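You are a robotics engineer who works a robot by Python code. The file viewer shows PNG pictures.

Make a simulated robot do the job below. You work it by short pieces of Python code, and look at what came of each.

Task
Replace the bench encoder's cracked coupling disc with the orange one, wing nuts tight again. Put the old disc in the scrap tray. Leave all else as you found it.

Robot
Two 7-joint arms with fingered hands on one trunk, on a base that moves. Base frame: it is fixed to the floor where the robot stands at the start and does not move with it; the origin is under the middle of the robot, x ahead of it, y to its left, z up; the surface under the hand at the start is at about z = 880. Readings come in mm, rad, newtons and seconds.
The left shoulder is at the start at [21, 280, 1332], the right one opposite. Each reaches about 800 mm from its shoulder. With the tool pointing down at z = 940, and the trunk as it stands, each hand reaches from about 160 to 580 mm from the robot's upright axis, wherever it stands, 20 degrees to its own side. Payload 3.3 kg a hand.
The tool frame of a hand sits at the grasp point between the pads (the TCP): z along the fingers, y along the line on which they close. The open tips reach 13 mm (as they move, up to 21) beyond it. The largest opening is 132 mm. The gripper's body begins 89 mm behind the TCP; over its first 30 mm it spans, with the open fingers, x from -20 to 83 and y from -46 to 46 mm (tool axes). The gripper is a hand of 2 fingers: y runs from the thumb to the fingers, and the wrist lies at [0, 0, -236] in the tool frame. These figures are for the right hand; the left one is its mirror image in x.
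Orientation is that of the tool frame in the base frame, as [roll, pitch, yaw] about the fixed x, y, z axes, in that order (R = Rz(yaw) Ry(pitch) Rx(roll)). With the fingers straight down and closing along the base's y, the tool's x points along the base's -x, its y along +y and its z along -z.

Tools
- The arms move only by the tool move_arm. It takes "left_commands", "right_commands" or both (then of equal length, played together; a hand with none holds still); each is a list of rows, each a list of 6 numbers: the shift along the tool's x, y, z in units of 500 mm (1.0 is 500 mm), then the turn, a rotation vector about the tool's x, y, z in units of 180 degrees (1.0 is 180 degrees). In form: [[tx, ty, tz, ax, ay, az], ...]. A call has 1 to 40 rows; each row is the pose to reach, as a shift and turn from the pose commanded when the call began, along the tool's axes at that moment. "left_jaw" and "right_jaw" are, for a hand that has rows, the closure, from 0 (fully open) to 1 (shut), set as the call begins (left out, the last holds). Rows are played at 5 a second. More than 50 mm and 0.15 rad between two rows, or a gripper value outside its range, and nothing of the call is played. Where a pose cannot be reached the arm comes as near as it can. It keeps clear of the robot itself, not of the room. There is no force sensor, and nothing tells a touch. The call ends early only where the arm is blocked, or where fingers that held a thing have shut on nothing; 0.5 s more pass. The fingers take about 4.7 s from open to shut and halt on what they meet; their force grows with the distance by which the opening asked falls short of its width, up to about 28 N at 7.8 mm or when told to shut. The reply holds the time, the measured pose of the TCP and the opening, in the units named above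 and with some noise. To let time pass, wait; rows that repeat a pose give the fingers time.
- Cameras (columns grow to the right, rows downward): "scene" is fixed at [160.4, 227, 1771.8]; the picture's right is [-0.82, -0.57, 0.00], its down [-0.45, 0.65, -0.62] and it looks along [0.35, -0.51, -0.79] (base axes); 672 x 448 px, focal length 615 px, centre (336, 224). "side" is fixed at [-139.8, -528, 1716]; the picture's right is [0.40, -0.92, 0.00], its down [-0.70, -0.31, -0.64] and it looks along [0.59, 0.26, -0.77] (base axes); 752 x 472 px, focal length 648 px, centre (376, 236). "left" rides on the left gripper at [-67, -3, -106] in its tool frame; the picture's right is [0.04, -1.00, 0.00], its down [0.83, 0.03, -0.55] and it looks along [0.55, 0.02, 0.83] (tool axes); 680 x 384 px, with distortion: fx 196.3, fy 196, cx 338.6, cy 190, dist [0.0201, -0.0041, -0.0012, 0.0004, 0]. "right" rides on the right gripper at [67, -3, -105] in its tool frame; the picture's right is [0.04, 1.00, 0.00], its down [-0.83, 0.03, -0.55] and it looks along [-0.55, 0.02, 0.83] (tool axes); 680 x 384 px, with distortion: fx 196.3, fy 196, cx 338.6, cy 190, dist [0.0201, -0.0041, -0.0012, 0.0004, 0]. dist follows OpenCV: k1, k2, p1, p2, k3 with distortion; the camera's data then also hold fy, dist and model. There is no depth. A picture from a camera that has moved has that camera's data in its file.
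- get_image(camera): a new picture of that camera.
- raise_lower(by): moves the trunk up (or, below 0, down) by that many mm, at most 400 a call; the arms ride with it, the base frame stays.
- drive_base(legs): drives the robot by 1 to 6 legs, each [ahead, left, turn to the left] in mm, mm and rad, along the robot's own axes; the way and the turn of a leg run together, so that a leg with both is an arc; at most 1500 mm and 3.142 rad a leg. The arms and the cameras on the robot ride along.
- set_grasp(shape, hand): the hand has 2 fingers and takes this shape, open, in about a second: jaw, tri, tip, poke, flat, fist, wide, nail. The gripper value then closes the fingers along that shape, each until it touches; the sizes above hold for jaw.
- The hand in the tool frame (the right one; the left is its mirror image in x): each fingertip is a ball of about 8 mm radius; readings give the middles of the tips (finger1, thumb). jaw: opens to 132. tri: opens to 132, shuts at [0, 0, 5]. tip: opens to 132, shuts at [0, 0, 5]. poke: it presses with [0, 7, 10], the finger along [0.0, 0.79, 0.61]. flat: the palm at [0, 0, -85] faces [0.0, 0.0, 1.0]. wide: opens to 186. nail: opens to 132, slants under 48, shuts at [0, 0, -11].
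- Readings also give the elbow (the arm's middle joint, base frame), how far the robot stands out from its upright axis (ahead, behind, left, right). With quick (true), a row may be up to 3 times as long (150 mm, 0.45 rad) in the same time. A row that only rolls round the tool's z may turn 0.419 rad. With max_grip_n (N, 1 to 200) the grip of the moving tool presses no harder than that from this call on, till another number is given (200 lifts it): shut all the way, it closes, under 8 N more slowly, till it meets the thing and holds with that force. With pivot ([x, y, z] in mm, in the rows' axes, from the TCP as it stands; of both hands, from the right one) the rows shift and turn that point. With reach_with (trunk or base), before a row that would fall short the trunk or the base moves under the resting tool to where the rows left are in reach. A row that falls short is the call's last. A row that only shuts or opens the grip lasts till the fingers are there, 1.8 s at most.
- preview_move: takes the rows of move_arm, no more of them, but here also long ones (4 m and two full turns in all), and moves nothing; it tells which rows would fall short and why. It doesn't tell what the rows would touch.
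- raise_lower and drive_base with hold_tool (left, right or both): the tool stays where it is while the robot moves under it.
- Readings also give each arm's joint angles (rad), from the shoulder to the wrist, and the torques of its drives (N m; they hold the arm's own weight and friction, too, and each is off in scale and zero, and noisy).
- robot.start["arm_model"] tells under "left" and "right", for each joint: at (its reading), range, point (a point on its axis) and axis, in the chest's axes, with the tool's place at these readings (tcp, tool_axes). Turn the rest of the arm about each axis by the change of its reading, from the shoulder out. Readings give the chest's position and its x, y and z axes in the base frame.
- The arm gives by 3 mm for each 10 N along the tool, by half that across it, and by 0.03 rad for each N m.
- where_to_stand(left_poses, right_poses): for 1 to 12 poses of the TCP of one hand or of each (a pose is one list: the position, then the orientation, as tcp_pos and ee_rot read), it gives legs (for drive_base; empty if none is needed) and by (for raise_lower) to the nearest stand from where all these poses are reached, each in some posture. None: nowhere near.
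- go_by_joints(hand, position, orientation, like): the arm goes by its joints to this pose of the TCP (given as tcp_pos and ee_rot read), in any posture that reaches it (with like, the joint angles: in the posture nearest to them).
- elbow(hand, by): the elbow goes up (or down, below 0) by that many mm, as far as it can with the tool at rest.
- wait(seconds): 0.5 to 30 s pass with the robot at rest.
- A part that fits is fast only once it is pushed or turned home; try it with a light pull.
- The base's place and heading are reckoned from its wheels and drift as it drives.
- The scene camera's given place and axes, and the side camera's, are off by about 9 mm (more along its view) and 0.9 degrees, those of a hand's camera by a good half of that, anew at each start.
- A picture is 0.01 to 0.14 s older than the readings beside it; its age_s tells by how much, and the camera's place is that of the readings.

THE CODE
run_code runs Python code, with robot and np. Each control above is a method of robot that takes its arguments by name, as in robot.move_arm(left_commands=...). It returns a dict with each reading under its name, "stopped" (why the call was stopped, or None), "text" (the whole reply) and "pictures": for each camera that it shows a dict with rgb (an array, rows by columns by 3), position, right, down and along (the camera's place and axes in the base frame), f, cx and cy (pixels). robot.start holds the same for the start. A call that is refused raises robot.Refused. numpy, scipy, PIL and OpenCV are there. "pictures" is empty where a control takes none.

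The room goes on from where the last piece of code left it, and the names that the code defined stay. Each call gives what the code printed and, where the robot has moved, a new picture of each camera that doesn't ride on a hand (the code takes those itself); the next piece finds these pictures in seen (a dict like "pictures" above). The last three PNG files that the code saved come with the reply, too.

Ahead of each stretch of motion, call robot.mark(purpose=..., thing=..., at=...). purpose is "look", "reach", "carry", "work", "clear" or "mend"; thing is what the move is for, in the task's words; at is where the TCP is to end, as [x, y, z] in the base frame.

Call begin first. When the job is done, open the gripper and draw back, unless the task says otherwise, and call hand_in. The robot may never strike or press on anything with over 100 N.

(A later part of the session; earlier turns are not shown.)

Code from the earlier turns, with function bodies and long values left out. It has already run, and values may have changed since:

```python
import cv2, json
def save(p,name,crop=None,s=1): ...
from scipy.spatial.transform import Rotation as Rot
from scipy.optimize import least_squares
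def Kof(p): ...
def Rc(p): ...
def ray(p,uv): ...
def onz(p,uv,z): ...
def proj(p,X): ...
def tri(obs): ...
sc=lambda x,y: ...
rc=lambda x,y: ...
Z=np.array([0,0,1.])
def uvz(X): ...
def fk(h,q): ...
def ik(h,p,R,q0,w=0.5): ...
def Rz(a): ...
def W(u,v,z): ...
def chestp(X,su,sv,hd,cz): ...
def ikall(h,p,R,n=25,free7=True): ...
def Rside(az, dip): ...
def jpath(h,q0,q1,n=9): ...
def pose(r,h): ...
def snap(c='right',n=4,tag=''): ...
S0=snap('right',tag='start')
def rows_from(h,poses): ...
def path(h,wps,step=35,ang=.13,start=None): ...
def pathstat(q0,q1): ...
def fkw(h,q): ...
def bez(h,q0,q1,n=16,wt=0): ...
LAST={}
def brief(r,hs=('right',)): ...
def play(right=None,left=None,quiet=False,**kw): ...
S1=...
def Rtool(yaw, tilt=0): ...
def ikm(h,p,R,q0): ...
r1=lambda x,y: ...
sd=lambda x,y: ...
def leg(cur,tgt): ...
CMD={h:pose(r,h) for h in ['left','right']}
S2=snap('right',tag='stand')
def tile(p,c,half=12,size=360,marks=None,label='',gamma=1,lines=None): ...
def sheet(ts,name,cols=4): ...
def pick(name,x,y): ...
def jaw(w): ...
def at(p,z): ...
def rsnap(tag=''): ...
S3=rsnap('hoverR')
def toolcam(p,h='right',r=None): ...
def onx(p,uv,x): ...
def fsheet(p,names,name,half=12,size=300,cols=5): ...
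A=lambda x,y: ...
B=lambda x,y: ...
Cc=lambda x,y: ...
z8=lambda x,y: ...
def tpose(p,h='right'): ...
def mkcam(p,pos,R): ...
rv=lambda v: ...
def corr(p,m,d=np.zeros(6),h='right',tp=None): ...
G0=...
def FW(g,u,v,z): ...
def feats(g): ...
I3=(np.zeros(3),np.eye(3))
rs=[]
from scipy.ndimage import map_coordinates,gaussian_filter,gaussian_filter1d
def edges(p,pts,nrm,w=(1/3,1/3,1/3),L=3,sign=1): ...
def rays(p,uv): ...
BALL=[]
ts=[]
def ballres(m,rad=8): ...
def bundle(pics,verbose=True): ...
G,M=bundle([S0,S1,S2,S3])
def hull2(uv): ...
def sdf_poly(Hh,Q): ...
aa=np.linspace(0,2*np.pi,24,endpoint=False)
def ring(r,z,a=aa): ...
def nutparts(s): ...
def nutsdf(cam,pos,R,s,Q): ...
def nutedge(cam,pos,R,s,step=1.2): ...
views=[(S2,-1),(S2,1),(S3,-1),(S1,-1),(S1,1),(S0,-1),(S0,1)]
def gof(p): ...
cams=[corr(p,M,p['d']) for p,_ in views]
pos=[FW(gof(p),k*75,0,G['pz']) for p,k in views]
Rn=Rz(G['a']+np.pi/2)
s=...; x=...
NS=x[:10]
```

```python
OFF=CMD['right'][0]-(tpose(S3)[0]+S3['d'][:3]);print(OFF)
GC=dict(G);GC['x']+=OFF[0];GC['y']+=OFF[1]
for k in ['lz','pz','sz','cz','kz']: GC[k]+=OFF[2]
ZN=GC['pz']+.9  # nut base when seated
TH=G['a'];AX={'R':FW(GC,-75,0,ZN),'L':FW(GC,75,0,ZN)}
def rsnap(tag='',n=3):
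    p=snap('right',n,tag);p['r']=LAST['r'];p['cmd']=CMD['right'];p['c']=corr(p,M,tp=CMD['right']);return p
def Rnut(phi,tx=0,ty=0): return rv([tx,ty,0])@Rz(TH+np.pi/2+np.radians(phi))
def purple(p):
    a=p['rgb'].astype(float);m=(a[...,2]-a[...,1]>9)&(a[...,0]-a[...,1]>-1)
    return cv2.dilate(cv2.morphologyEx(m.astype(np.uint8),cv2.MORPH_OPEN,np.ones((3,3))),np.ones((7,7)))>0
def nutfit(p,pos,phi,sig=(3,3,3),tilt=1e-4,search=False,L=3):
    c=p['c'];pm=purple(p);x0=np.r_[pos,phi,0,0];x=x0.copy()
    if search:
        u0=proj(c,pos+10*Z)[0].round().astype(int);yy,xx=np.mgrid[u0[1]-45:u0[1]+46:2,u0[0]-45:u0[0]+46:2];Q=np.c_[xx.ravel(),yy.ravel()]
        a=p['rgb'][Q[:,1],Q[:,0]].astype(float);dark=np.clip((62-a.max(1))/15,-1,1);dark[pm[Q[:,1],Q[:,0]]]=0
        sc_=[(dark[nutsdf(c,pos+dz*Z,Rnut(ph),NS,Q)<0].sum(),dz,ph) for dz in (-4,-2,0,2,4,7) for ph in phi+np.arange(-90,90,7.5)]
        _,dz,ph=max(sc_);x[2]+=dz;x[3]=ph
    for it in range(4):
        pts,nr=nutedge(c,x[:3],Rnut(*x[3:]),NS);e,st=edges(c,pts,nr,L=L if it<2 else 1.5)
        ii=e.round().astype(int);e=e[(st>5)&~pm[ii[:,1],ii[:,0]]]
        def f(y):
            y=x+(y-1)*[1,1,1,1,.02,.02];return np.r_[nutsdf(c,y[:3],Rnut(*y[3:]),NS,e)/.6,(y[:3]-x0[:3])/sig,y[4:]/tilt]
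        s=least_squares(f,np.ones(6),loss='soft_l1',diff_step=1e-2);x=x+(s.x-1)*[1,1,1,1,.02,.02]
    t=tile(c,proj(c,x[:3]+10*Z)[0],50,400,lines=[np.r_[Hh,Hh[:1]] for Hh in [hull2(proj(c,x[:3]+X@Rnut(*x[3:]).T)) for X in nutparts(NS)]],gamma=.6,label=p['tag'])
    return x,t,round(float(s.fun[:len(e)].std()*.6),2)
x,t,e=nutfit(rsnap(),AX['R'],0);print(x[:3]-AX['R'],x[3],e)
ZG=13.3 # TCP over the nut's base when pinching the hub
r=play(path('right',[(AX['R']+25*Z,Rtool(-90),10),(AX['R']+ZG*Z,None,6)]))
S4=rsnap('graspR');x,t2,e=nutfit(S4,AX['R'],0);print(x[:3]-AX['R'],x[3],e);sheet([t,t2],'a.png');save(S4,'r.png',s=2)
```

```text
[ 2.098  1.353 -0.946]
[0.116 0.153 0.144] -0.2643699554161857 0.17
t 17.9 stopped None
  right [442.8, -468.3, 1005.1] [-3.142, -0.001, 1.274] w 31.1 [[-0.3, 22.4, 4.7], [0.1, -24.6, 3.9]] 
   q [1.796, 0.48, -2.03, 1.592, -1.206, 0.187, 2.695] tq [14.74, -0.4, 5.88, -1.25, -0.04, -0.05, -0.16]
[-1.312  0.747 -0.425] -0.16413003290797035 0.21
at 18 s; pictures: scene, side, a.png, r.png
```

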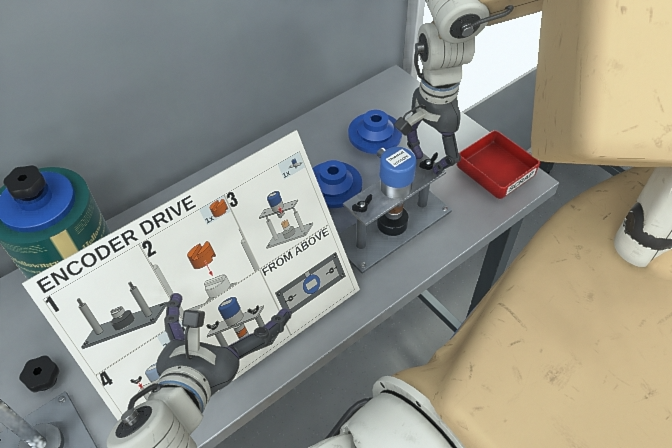

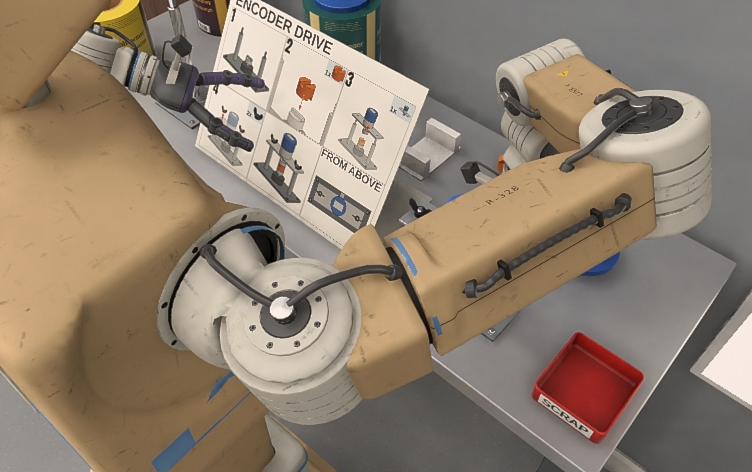

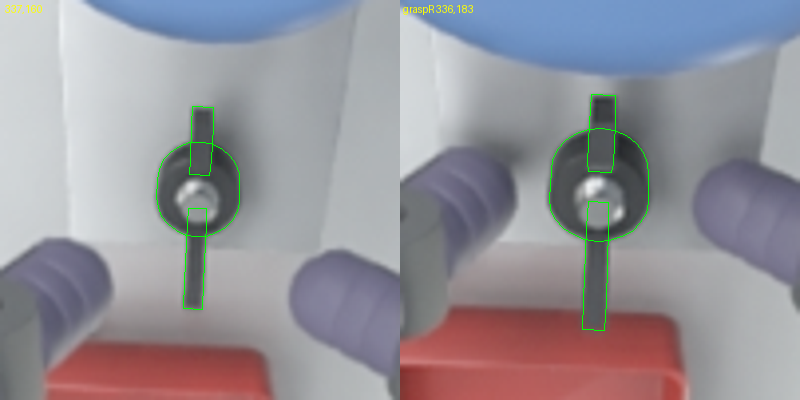

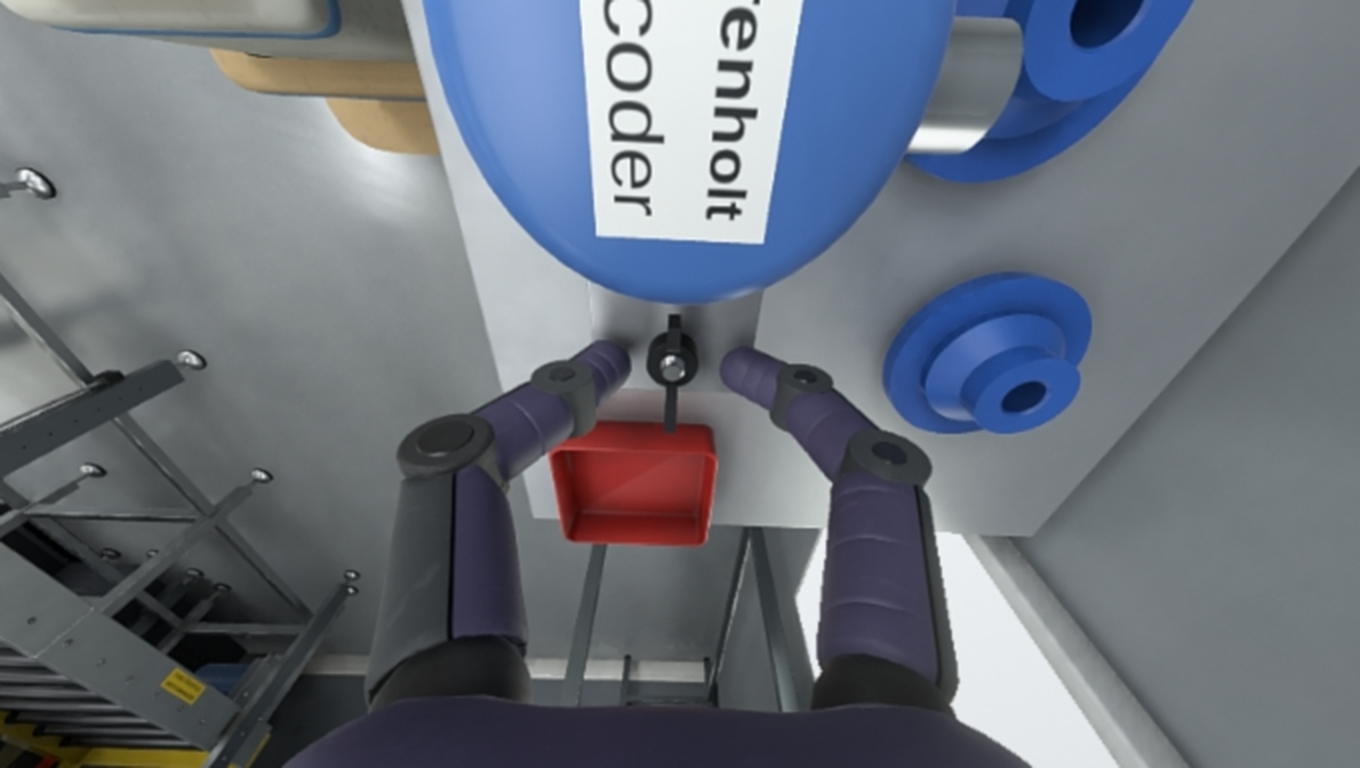

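```python
def errs(p): return 'read-cmd',(pose(p['r'],'right')[0]-p['cmd'][0]).round(1),'cam-cmd',(tpose(p)[0]-p['cmd'][0]).round(1)
print(errs(S4))
robot.mark(purpose='work',thing='right wing nut',at=(AX['R']+ZG*Z).tolist())
AX['R']=AX['R']+np.array([-.7,.4,-.2])
r=play([(AX['R']+ZG*Z,Rtool(-90))]*5,right_jaw=1)
p=rsnap('closed');x,t,e=nutfit(p,AX['R'],0);print(x[:3]-AX['R'],x[3],e,errs(p))
r=play([(AX['R']+ZG*Z,Rtool(a)) for a in np.linspace(-90,-35,9)[1:]])
p=rsnap('turned');x,t2,e=nutfit(p,AX['R'],30,search=True);print(x[:3]-AX['R'],x[3],e,errs(p));sheet([t,t2],'a.png');save(p,'r.png',s=2)
```

```text
('read-cmd', array([ 0.4, -0.1, -0.2]), 'cam-cmd', array([-2.3, -1.8,  2. ]))
t 20.0 stopped None
  right [444.6, -464.2, 1009.5] [3.138, -0.011, 1.275] w 14.4 [[0.4, 9.3, 2.6], [0.4, -8.7, 0.3]] 
   q [1.798, 0.483, -2.023, 1.597, -1.203, 0.188, 2.698] tq [11.83, 2.09, 0.61, -0.94, -2.86, -0.37, -0.18]
[ 0.768  8.068 11.29 ] -1.1677125256971481 0.37 ('read-cmd', array([2.9, 3.6, 4.4]), 'cam-cmd', array([1.7, 3.1, 5.4]))
t 22.0 stopped None
  right [438.6, -463.8, 1008.4] [3.139, -0.008, 2.232] w 14.3 [[0.4, 9.3, 2.6], [0.4, -8.7, 0.3]] 
   q [1.885, 0.442, -2.185, 1.628, -1.072, 0.26, 1.801] tq [14.53, 1.59, 1.11, -4.46, -1.35, -2.48, -0.26]
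[ 1.719 -4.761 -2.41 ] 55.01099908798255 0.16 ('read-cmd', array([-3.1,  4. ,  3.3]), 'cam-cmd', array([-3.7,  2.5,  5.1]))
at 22 s; pictures: scene, side, a.png, r.png
```

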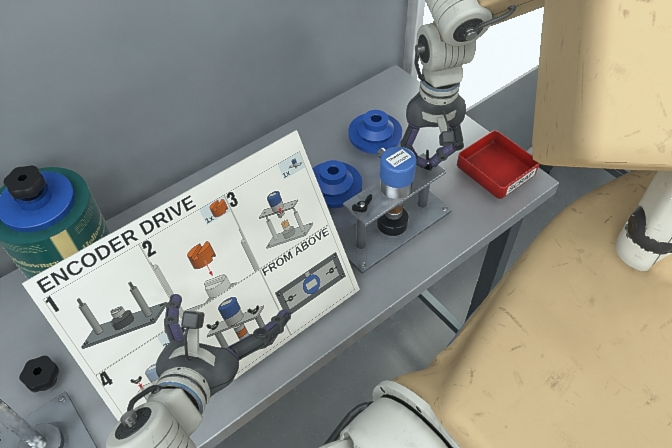

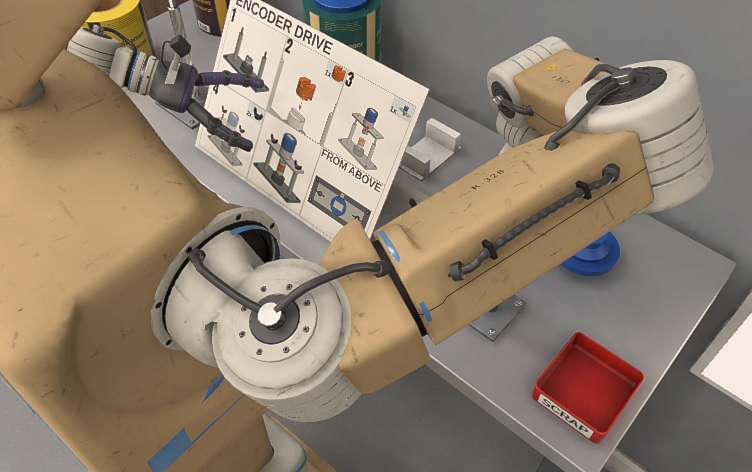

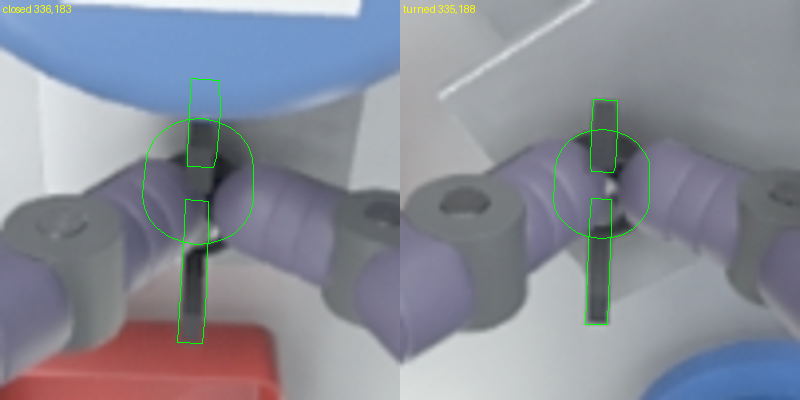

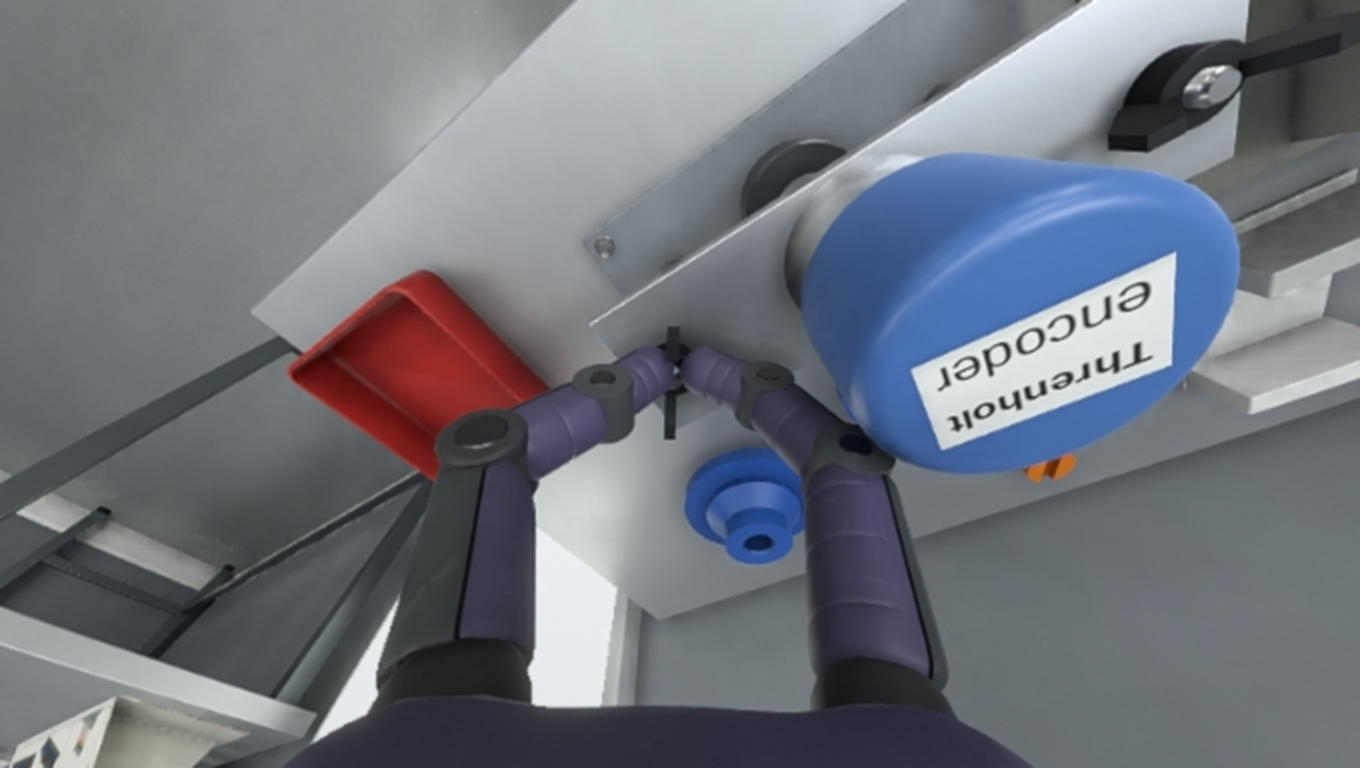

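```python
TC=corr(S3,M,tp=I3)
print('closed knuckles',onx(TC,(218,220),11),onx(TC,(447.5,232),10),'at 30',onx(TC,(199,222),11),onx(TC,(465.5,232),10))
def dirn(a): return Rnut(a)[:,0]
r=play([(AX['R']+z*Z,Rtool(a)) for z,a in [(16,-35),(18,-35),(20,-35),(20,-35),(20,-42),(20,-50),(20,-58),(20,-65)]],right_jaw=jaw(33))
p=rsnap('open');x,t,e=nutfit(p,AX['R'],55,search=True);print(x[:3]-AX['R'],x[3],e,errs(p));S5=p
save(p,'r.png',s=2);sheet([t],'a.png')
```

```text
closed knuckles [ 11.    -51.121 -46.674] [ 10.     47.523 -48.036] at 30 [ 11.    -58.095 -48.246] [ 10.     55.514 -47.628]
t 23.9 stopped None
  right [440.2, -469.9, 1012.1] [-3.138, -0.001, 1.711] w 32.7 [[0.2, 25.5, 4.9], [0.0, -24.9, 5.0]] 
   q [1.84, 0.468, -2.082, 1.611, -1.173, 0.222, 2.285] tq [14.52, -1.03, 5.67, -1.58, -0.2, -0.03, -0.18]
[0.265 0.376 0.907] 55.10775368371195 0.19 ('read-cmd', array([-1.5, -2.1,  0.3]), 'cam-cmd', array([-1.9, -1.9,  0.5]))
at 24 s; pictures: scene, side, r.png, a.png
```

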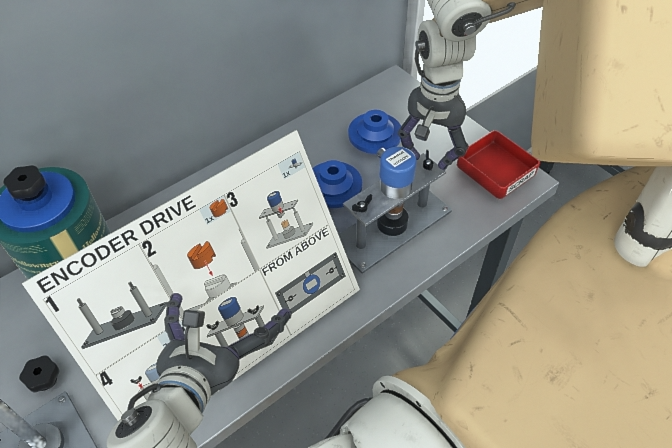

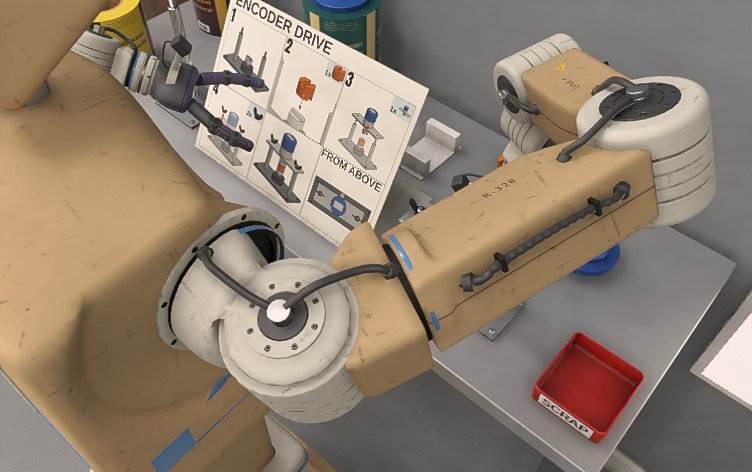

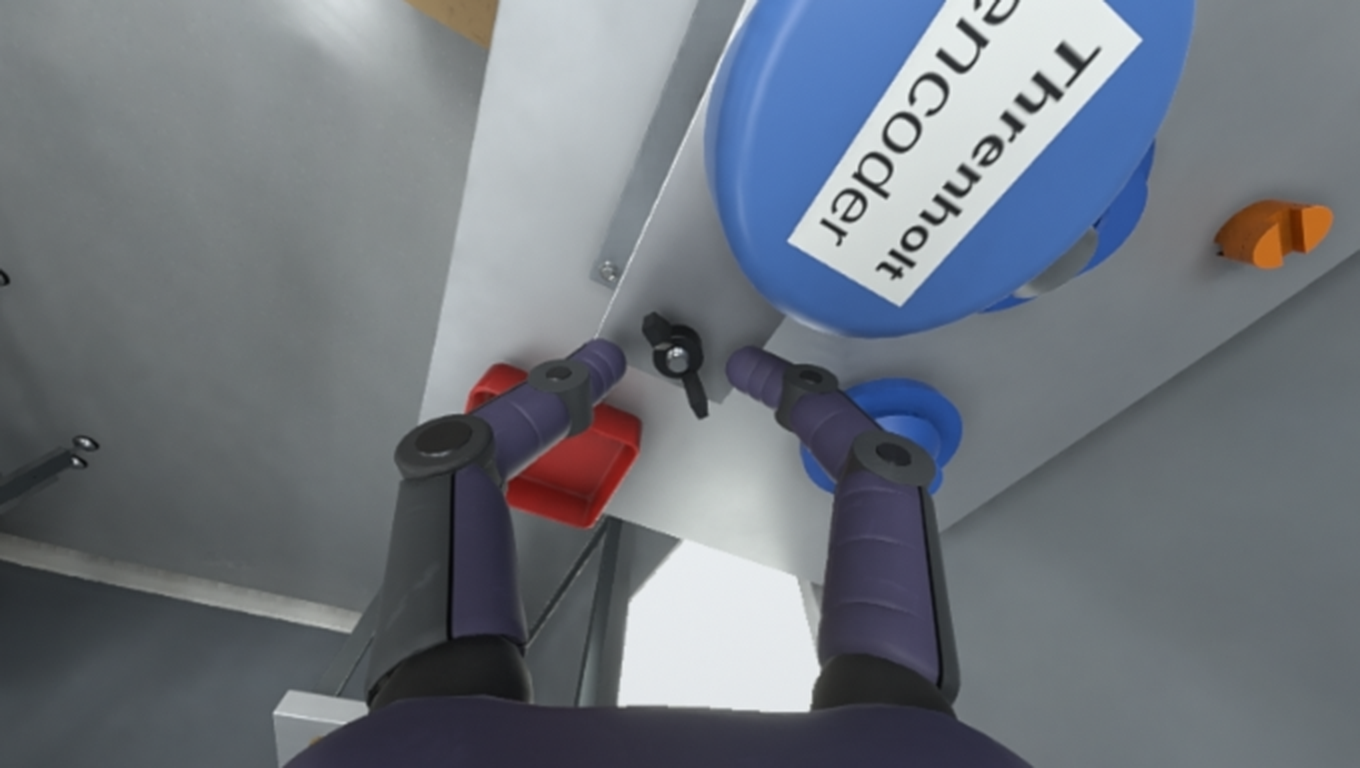

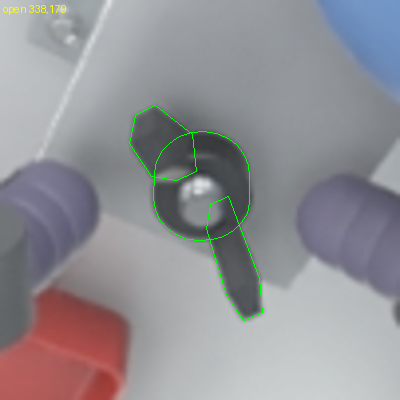

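```python
def labfit(p,g=None,t0=None,show=False):
    # true tool pose in the fixture's frame, from the label's edges; orientation from the readings
    g=g or GC;t,R=tpose(p);t=t+OFF if t0 is None else t0
    R=Rot.from_matrix([R,pose(p['r'],'right')[1]]).mean().as_matrix()
    cs=[FW(g,a*g['lu'],b*g['lv'],g['lz']) for a,b in [(-1,-1),(1,-1),(1,1),(-1,1)]];ctr=np.mean(cs,0)
    X=np.array([a+(b-a)*s for a,b in zip(cs,cs[1:]+cs[:1]) for s in np.linspace(.1,.9,12)]);D=np.array([(b-a)/50 for a,b in zip(cs,cs[1:]+cs[:1]) for s in range(12)])
    d=np.zeros(3)
    for L in (12,6,3,2):
        c=corr(p,M,tp=(t+d,R));u=proj(c,X);tg=proj(c,X+D)-u;n=np.c_[tg[:,1],-tg[:,0]];n/=np.linalg.norm(n,axis=1)[:,None]
        n*=np.sign(((u-proj(c,ctr))*n).sum(1))[:,None]
        e,st=edges(p,u,n,w=(-1,0,1) if L>2 else (-1,0,0),L=L);k=(st>10)&(u[:,1]>4)&(u[:,0]>4)&(u[:,0]<675)&(u[:,1]<345)
        s=least_squares(lambda y:((proj(corr(p,M,tp=(t+y-10,R)),X[k])-e[k])*n[k]).sum(1),d+10,loss='soft_l1',f_scale=.5);d=s.x-10
    p['true']=(t+d,R);p['c']=corr(p,M,tp=p['true'])
    return (t+d-p['cmd'][0]).round(2),round(float(s.fun.std()),2),int(k.sum())
for p,ph in [(S4,0),(S5,55)]:
    print(labfit(p),errs(p));x,t,e=nutfit(p,AX['R'],ph);print(x[:3]-FW(GC,-75,0,ZN),x[3])
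def crank(ax,a0,a1,z0,z1,yaw,r=19.3,step=24,tip=(0,25,5)):
    n=int(np.ceil(abs(a1-a0)/step));R=Rtool(yaw)
    return [(ax+r*dirn(a0+(a1-a0)*k/n)+(z0+(z1-z0)*k/n)*Z-R@np.array(tip),R) for k in range(1,n+1)]
def nutstate(side,phi,z,tag=''):
    p=rsnap(tag);lf=labfit(p);c0=FW(GC,-75 if side=='R' else 75,0,ZN)
    x,t,e=nutfit(p,c0+z*Z,phi,search=True,sig=(.15,.15,5));print(tag,'nut',(x[:3]-c0).round(2),round(x[3],1),e,'hand',lf,errs(p));return x[2]-ZN,x[3],t,p
r=play(crank(AX['R'],-65,295,15.5,16.5,-65))
z,ph,t,p=nutstate('R',328,1.5,'turn1');sheet([t,tile(p,proj(p['c'],AX['R']+10*Z)[0],30,400,gamma=.6)],'a.png')
```

```text
(array([ 1.08, -0.6 ,  1.2 ]), 0.16, 27) ('read-cmd', array([ 0.4, -0.1, -0.2]), 'cam-cmd', array([-2.3, -1.8,  2. ]))
[-0.234  0.116  0.695] -0.3030825089005692
(array([-0.32, -0.27,  0.94]), 0.31, 36) ('read-cmd', array([-1.5, -2.1,  0.3]), 'cam-cmd', array([-1.9, -1.9,  0.5]))
[-0.77   0.446  1.558] 55.1030684469328
t 27.3 stopped None
  right [436.1, -471.2, 1013.3] [-3.136, 0.0, 1.713] w 34.8 [[0.1, 29.6, 6.1], [0.0, -24.9, 5.0]] 
   q [1.854, 0.48, -2.098, 1.642, -1.162, 0.218, 2.297] tq [14.21, -0.88, 5.78, -0.69, 0.23, 0.42, -0.29]
turn1 nut [-0.52  0.02  1.76] 313.4 0.15 hand (array([ 0.6 , -1.43,  0.67]), 0.28, 34) ('read-cmd', array([ 0.1, -2.6,  0. ]), 'cam-cmd', array([-1. , -2.8,  0.6]))
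at 27 s; pictures: scene, side, a.png
```

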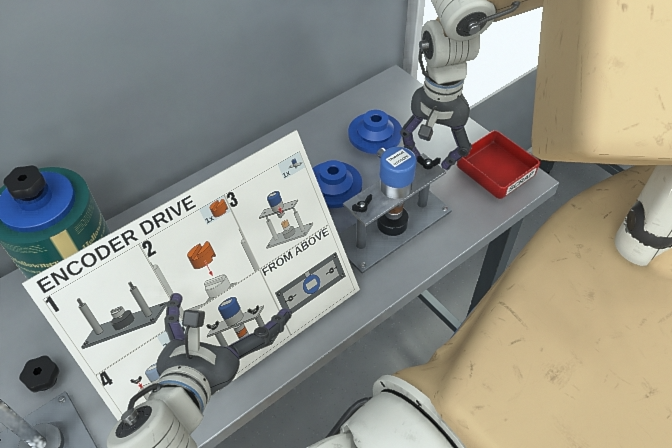

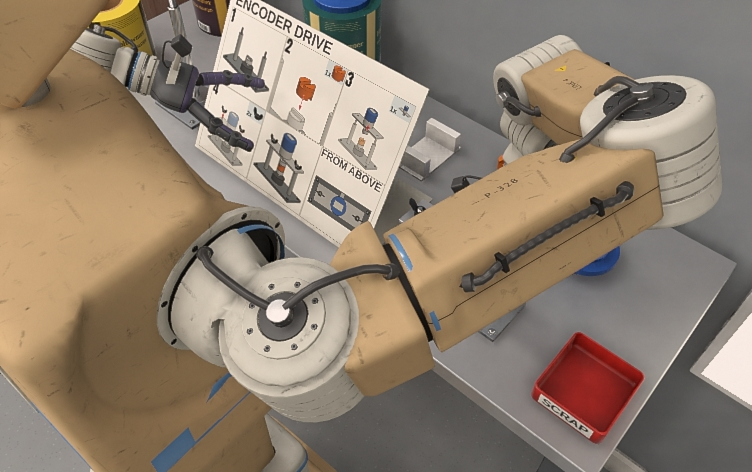

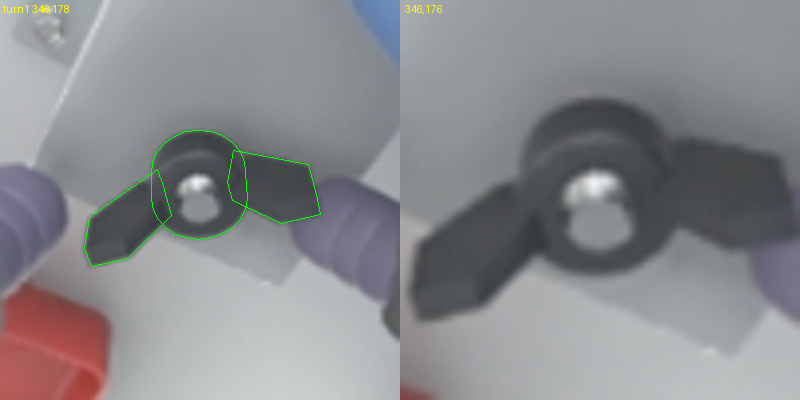

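```python
PITCH=1.25
zc=lambda a:16+PITCH*(a+30)/360
r=play(crank(AX['R'],295,296,zc(295),zc(296),-65,r=16.3)+crank(AX['R'],296,655,zc(295),zc(655),-65,r=16.3))
z,ph,t,p=nutstate('R',685,3,'turn2');sheet([t,tile(p,proj(p['c'],AX['R']+10*Z)[0],30,400,gamma=.6)],'a.png')
```

```text
t 31.0 stopped None
  right [432.6, -470.6, 1015.3] [-3.136, 0.0, 1.713] w 36.7 [[0.7, 30.6, 6.2], [0.0, -24.9, 5.0]] 
   q [1.864, 0.489, -2.098, 1.663, -1.164, 0.218, 2.307] tq [13.99, -0.77, 6.07, -0.77, 0.45, 0.37, -0.3]
turn2 nut [-0.77  0.07  2.84] 677.1 0.15 hand (array([-0.2 , -1.12,  0.64]), 0.27, 36) ('read-cmd', array([-0.4, -1.6,  0.1]), 'cam-cmd', array([-1.6, -2.2,  0.8]))
at 31 s; pictures: scene, side, a.png
```

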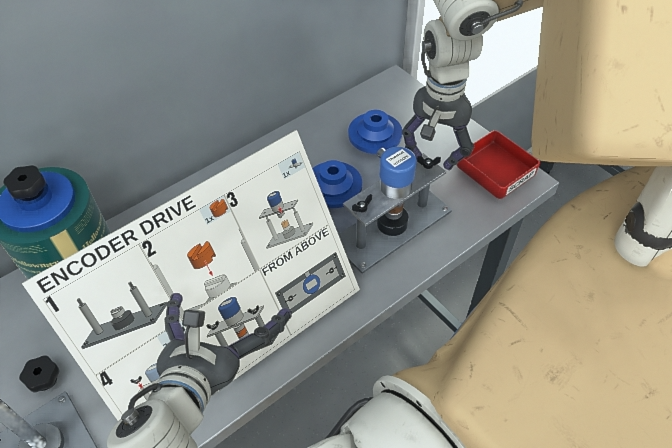

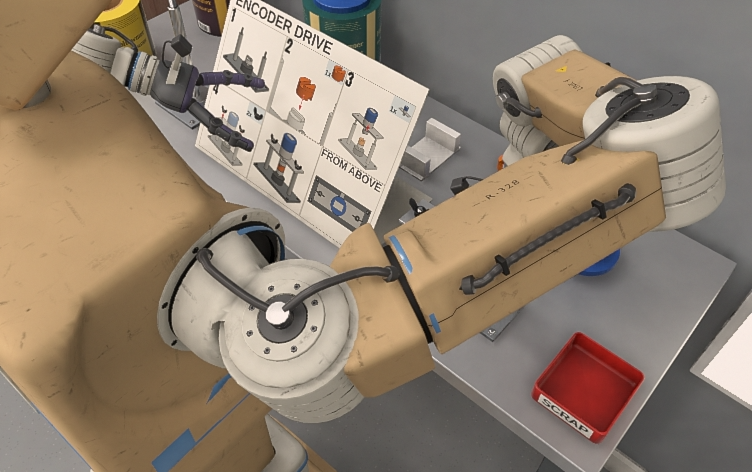

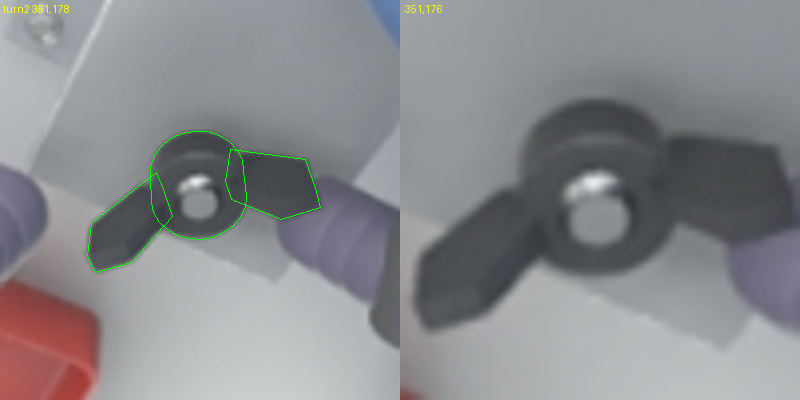

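```python
ts=[];a=655
for i in range(2):
    r=play(crank(AX['R'],a,a+720,zc(a),zc(a+720),-65,r=16.3));a+=720
    z,ph,t,p=nutstate('R',a+22,zc(a)-15.5,f'a{a}');ts+=[t,tile(p,proj(p['c'],AX['R']+10*Z)[0],30,400,gamma=.6)]
    if r['stopped'] or abs(ph-a-22)>15 or abs(z-zc(a)+15.5)>.9: break
sheet(ts,'a.png')
```

```text
t 37.5 stopped None
  right [428.8, -471.3, 1020.6] [-3.141, 0.006, 1.708] w 27.9 [[-0.2, 15.0, 2.9], [0.0, -24.9, 5.0]] 
   q [1.855, 0.499, -2.061, 1.669, -1.201, 0.206, 2.307] tq [13.95, -2.17, 7.56, -2.33, 2.75, -1.07, -0.21]
a1375 nut [-0.84  0.04  4.87] 1367.1 0.18 hand (array([-3.14, -1.34,  4.33]), 0.27, 38) ('read-cmd', array([-4.2, -2.3,  2.9]), 'cam-cmd', array([-4. , -3.1,  3.3]))
at 37 s; pictures: scene, side, a.png
```

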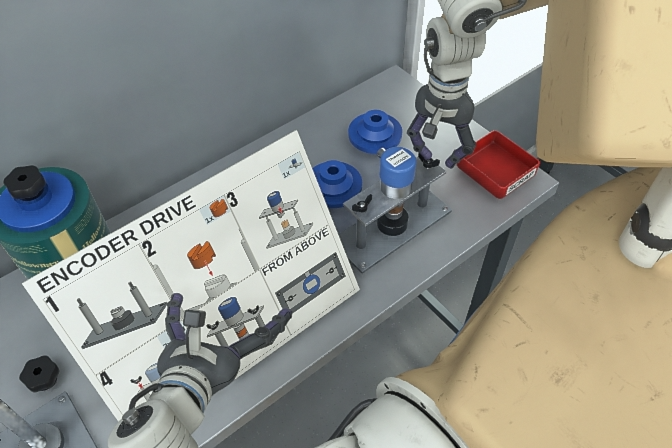

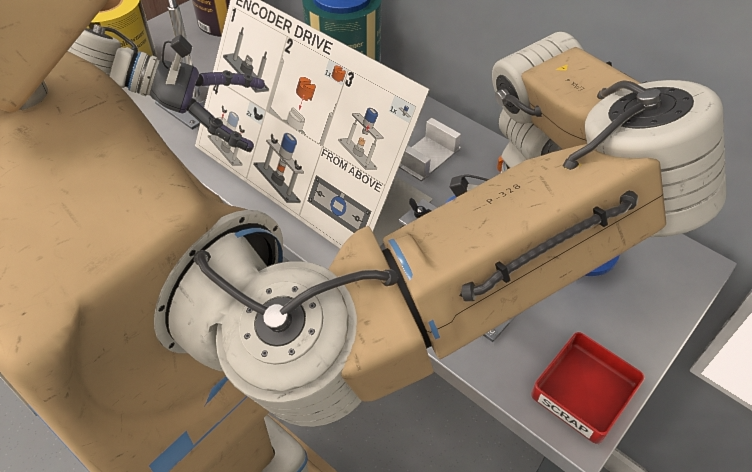

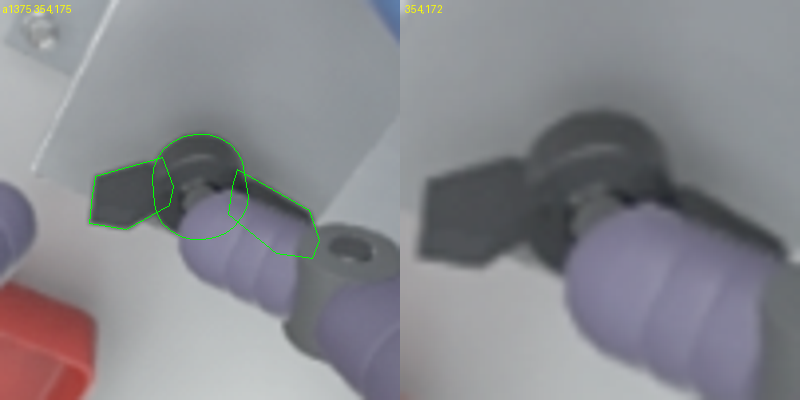

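```python
robot.mark(purpose='mend',thing='right wing nut',at=(AX['R']+25*Z).tolist())
R=Rtool(-65);a=1367-80;p0=CMD['right'][0]
zc=lambda a:14+PITCH*(a+30)/360
pe=AX['R']+18.5*dirn(a)+36*Z-R@np.array([0,58,5])
ps=[(p0+8*Z-5*R[:,1],R),(p0+15*Z-7*R[:,1],R)];ps+=[(ps[1][0]+(pe-ps[1][0])*k/10,R) for k in range(1,11)]
ps+=[(pe-(36-zc(a))*k/3*Z,R) for k in (1,2,3)]
r=play(ps,right_jaw=jaw(100))
z,ph,t,p=nutstate('R',1367,4.8,'re');save(p,'r.png',s=2);sheet([t],'a.png')
```

```text
t 40.9 stopped None
  right [387.5, -493.7, 1017.2] [-3.14, 0.004, 1.711] w 101.3 [[0.6, 58.5, 4.6], [0.4, -58.0, 3.7]] 
   q [1.892, 0.661, -2.087, 1.876, -1.197, 0.14, 2.334] tq [12.86, -0.82, 5.79, -0.85, 0.0, -0.03, -0.17]
re nut [-0.83 -0.09  4.76] 1371.3 0.25 hand (array([0.94, 0.11, 1.92]), 0.06, 16) ('read-cmd', array([0. , 0.4, 1.8]), 'cam-cmd', array([-0.1, -1.7,  2.7]))
at 41 s; pictures: scene, side, r.png, a.png
```

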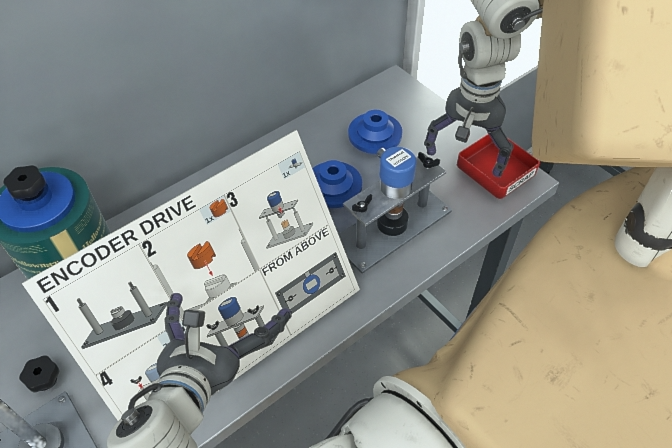

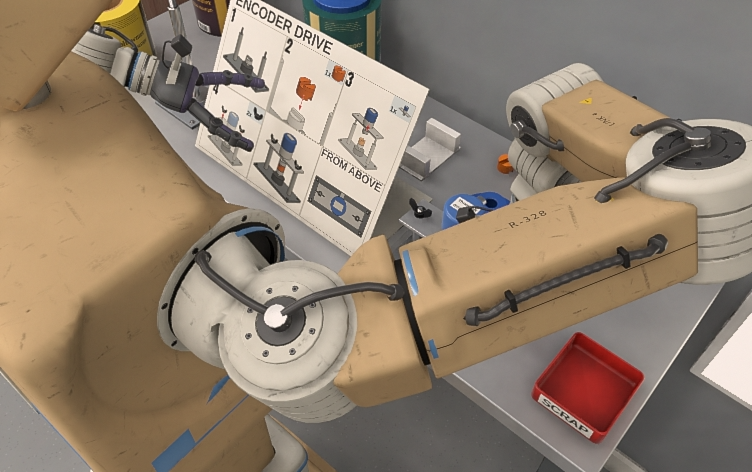

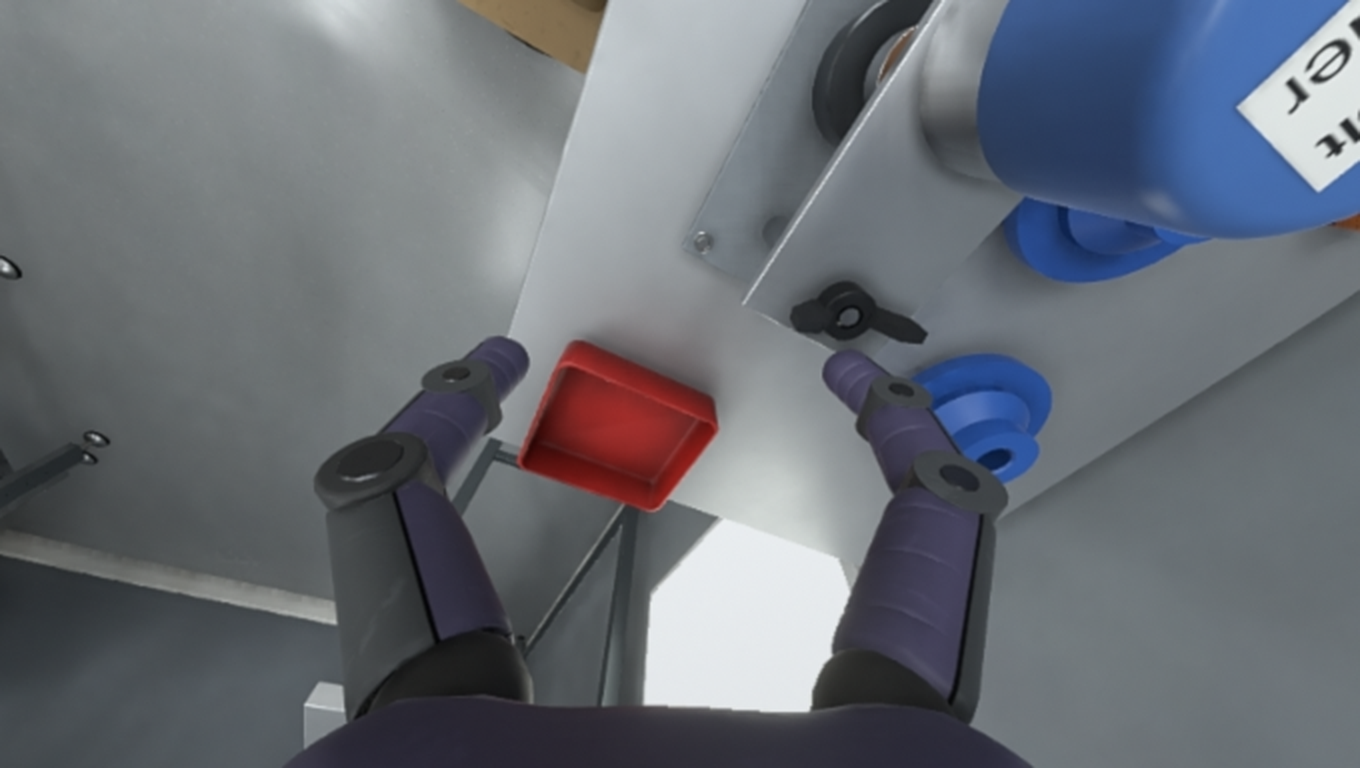

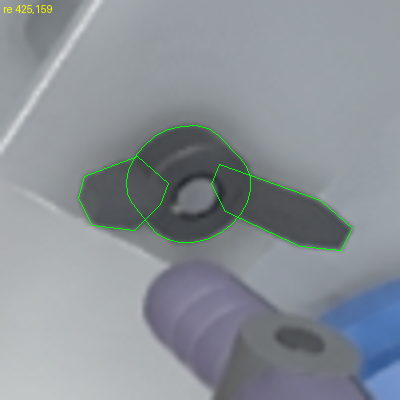

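```python
print('dip',onx(TC,(450,194),9),onx(TC,(228,186.5),10))
robot.mark(purpose='work',thing='right wing nut',at=CMD['right'][0].tolist())
zc=lambda a:13+PITCH*(a+30)/360
ts=[];a=1287;TIP=(0,58.5,5)
for a1 in (1660,2020):
    r=play(crank(AX['R'],a,a1,zc(a),zc(a1),-65,r=18.5,tip=TIP));a=a1
    z,ph,t,p=nutstate('R',a+30,zc(a)-13,f'a{a}');ts+=[t,tile(p,proj(p['c'],AX['R']+15*Z)[0],30,400,gamma=.6)]
    if r['stopped'] or abs(ph-a-30)>15 or abs(z-zc(a)+13)>1: break
sheet(ts,'a.png')
```

```text
dip [  9.     63.539 -16.862] [ 10.    -59.984 -19.358]
t 44.5 stopped None
  right [389.9, -493.1, 1014.9] [-3.14, 0.003, 1.709] w 97.4 [[-0.3, 57.7, 4.2], [0.4, -58.0, 3.7]] 
   q [1.883, 0.651, -2.084, 1.859, -1.196, 0.141, 2.328] tq [13.52, -0.82, 5.67, -1.04, -0.02, -0.03, -0.2]
a1660 nut [-0.2  -0.2   5.18] 1697.8 0.38 hand (array([0.46, 0.33, 0.41]), 0.11, 16) ('read-cmd', array([-1.1, -0.1, -0.8]), 'cam-cmd', array([-0.7, -0.5,  2. ]))
t 47.8 stopped None
  right [391.1, -491.2, 1017.0] [-3.139, 0.003, 1.709] w 97.5 [[-0.3, 57.7, 4.2], [0.4, -58.0, 3.7]] 
   q [1.876, 0.651, -2.072, 1.857, -1.206, 0.14, 2.328] tq [13.06, -0.97, 5.83, -0.91, -0.05, 0.0, -0.16]
a2020 nut [-0.23 -0.05  5.4 ] 2062.2 0.2 hand (array([0.91, 1.45, 0.55]), 0.1, 18) ('read-cmd', array([0.1, 1.8, 0.1]), 'cam-cmd', array([-0.5, -0.8,  1.4]))
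at 48 s; pictures: scene, side, a.png
```

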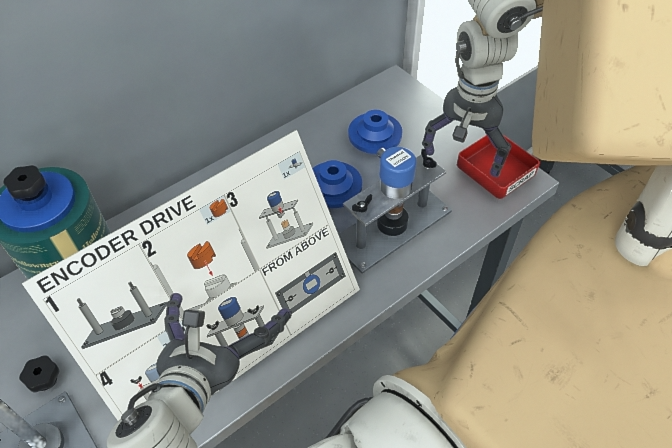

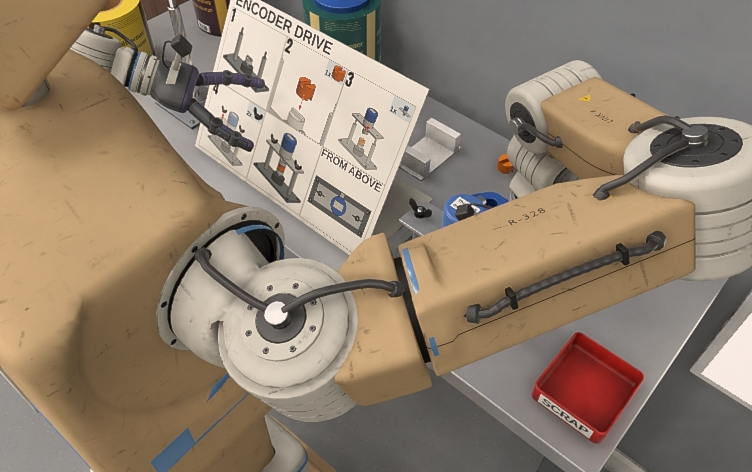

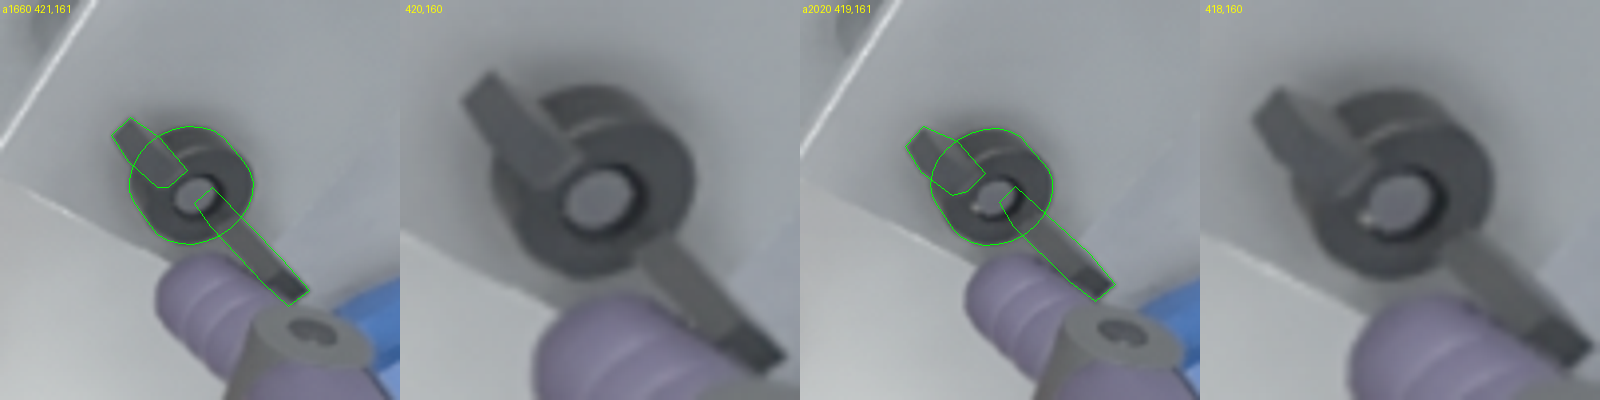

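```python
RW,ZW=14.3,13.5
def wingpose(nutpos,yaw): R=Rtool(yaw);return nutpos-RW*R[:,0]+(ZW+5)*Z+.3*R[:,1],R
robot.mark(purpose='reach',thing='right wing nut',at=wingpose(AX['R']+5*Z,-65)[0].tolist())
r=play(crank(AX['R'],2020,2152,18.5,18.5,-65,r=18.5,tip=TIP),quiet=True)
pe,R=wingpose(AX['R']+4.7*Z,-65);p0=CMD['right'][0]
r=play([(p0+(pe-p0)*min(1,k/12),R) for k in range(1,16)],right_jaw=jaw(16))
z,ph,t,p=nutstate('R',25,5,'pre');save(p,'r.png',s=2);sheet([t],'a.png')
```

```text
t 52.5 stopped None
  right [442.9, -481.7, 1015.7] [3.141, 0.004, 1.711] w 15.6 [[-0.3, 15.4, 4.8], [-0.2, -15.7, 4.8]] 
   q [1.843, 0.492, -2.079, 1.588, -1.189, 0.225, 2.238] tq [14.9, -0.69, 5.57, -1.63, -0.04, 0.01, -0.21]
pre nut [-0.45  0.06  5.79] 35.7 0.29 hand (array([-0.29,  0.3 ,  0.81]), 0.07, 24) ('read-cmd', array([-1.1,  0.2,  0.7]), 'cam-cmd', array([-2.7, -2. ,  1.1]))
at 53 s; pictures: scene, side, r.png, a.png
```

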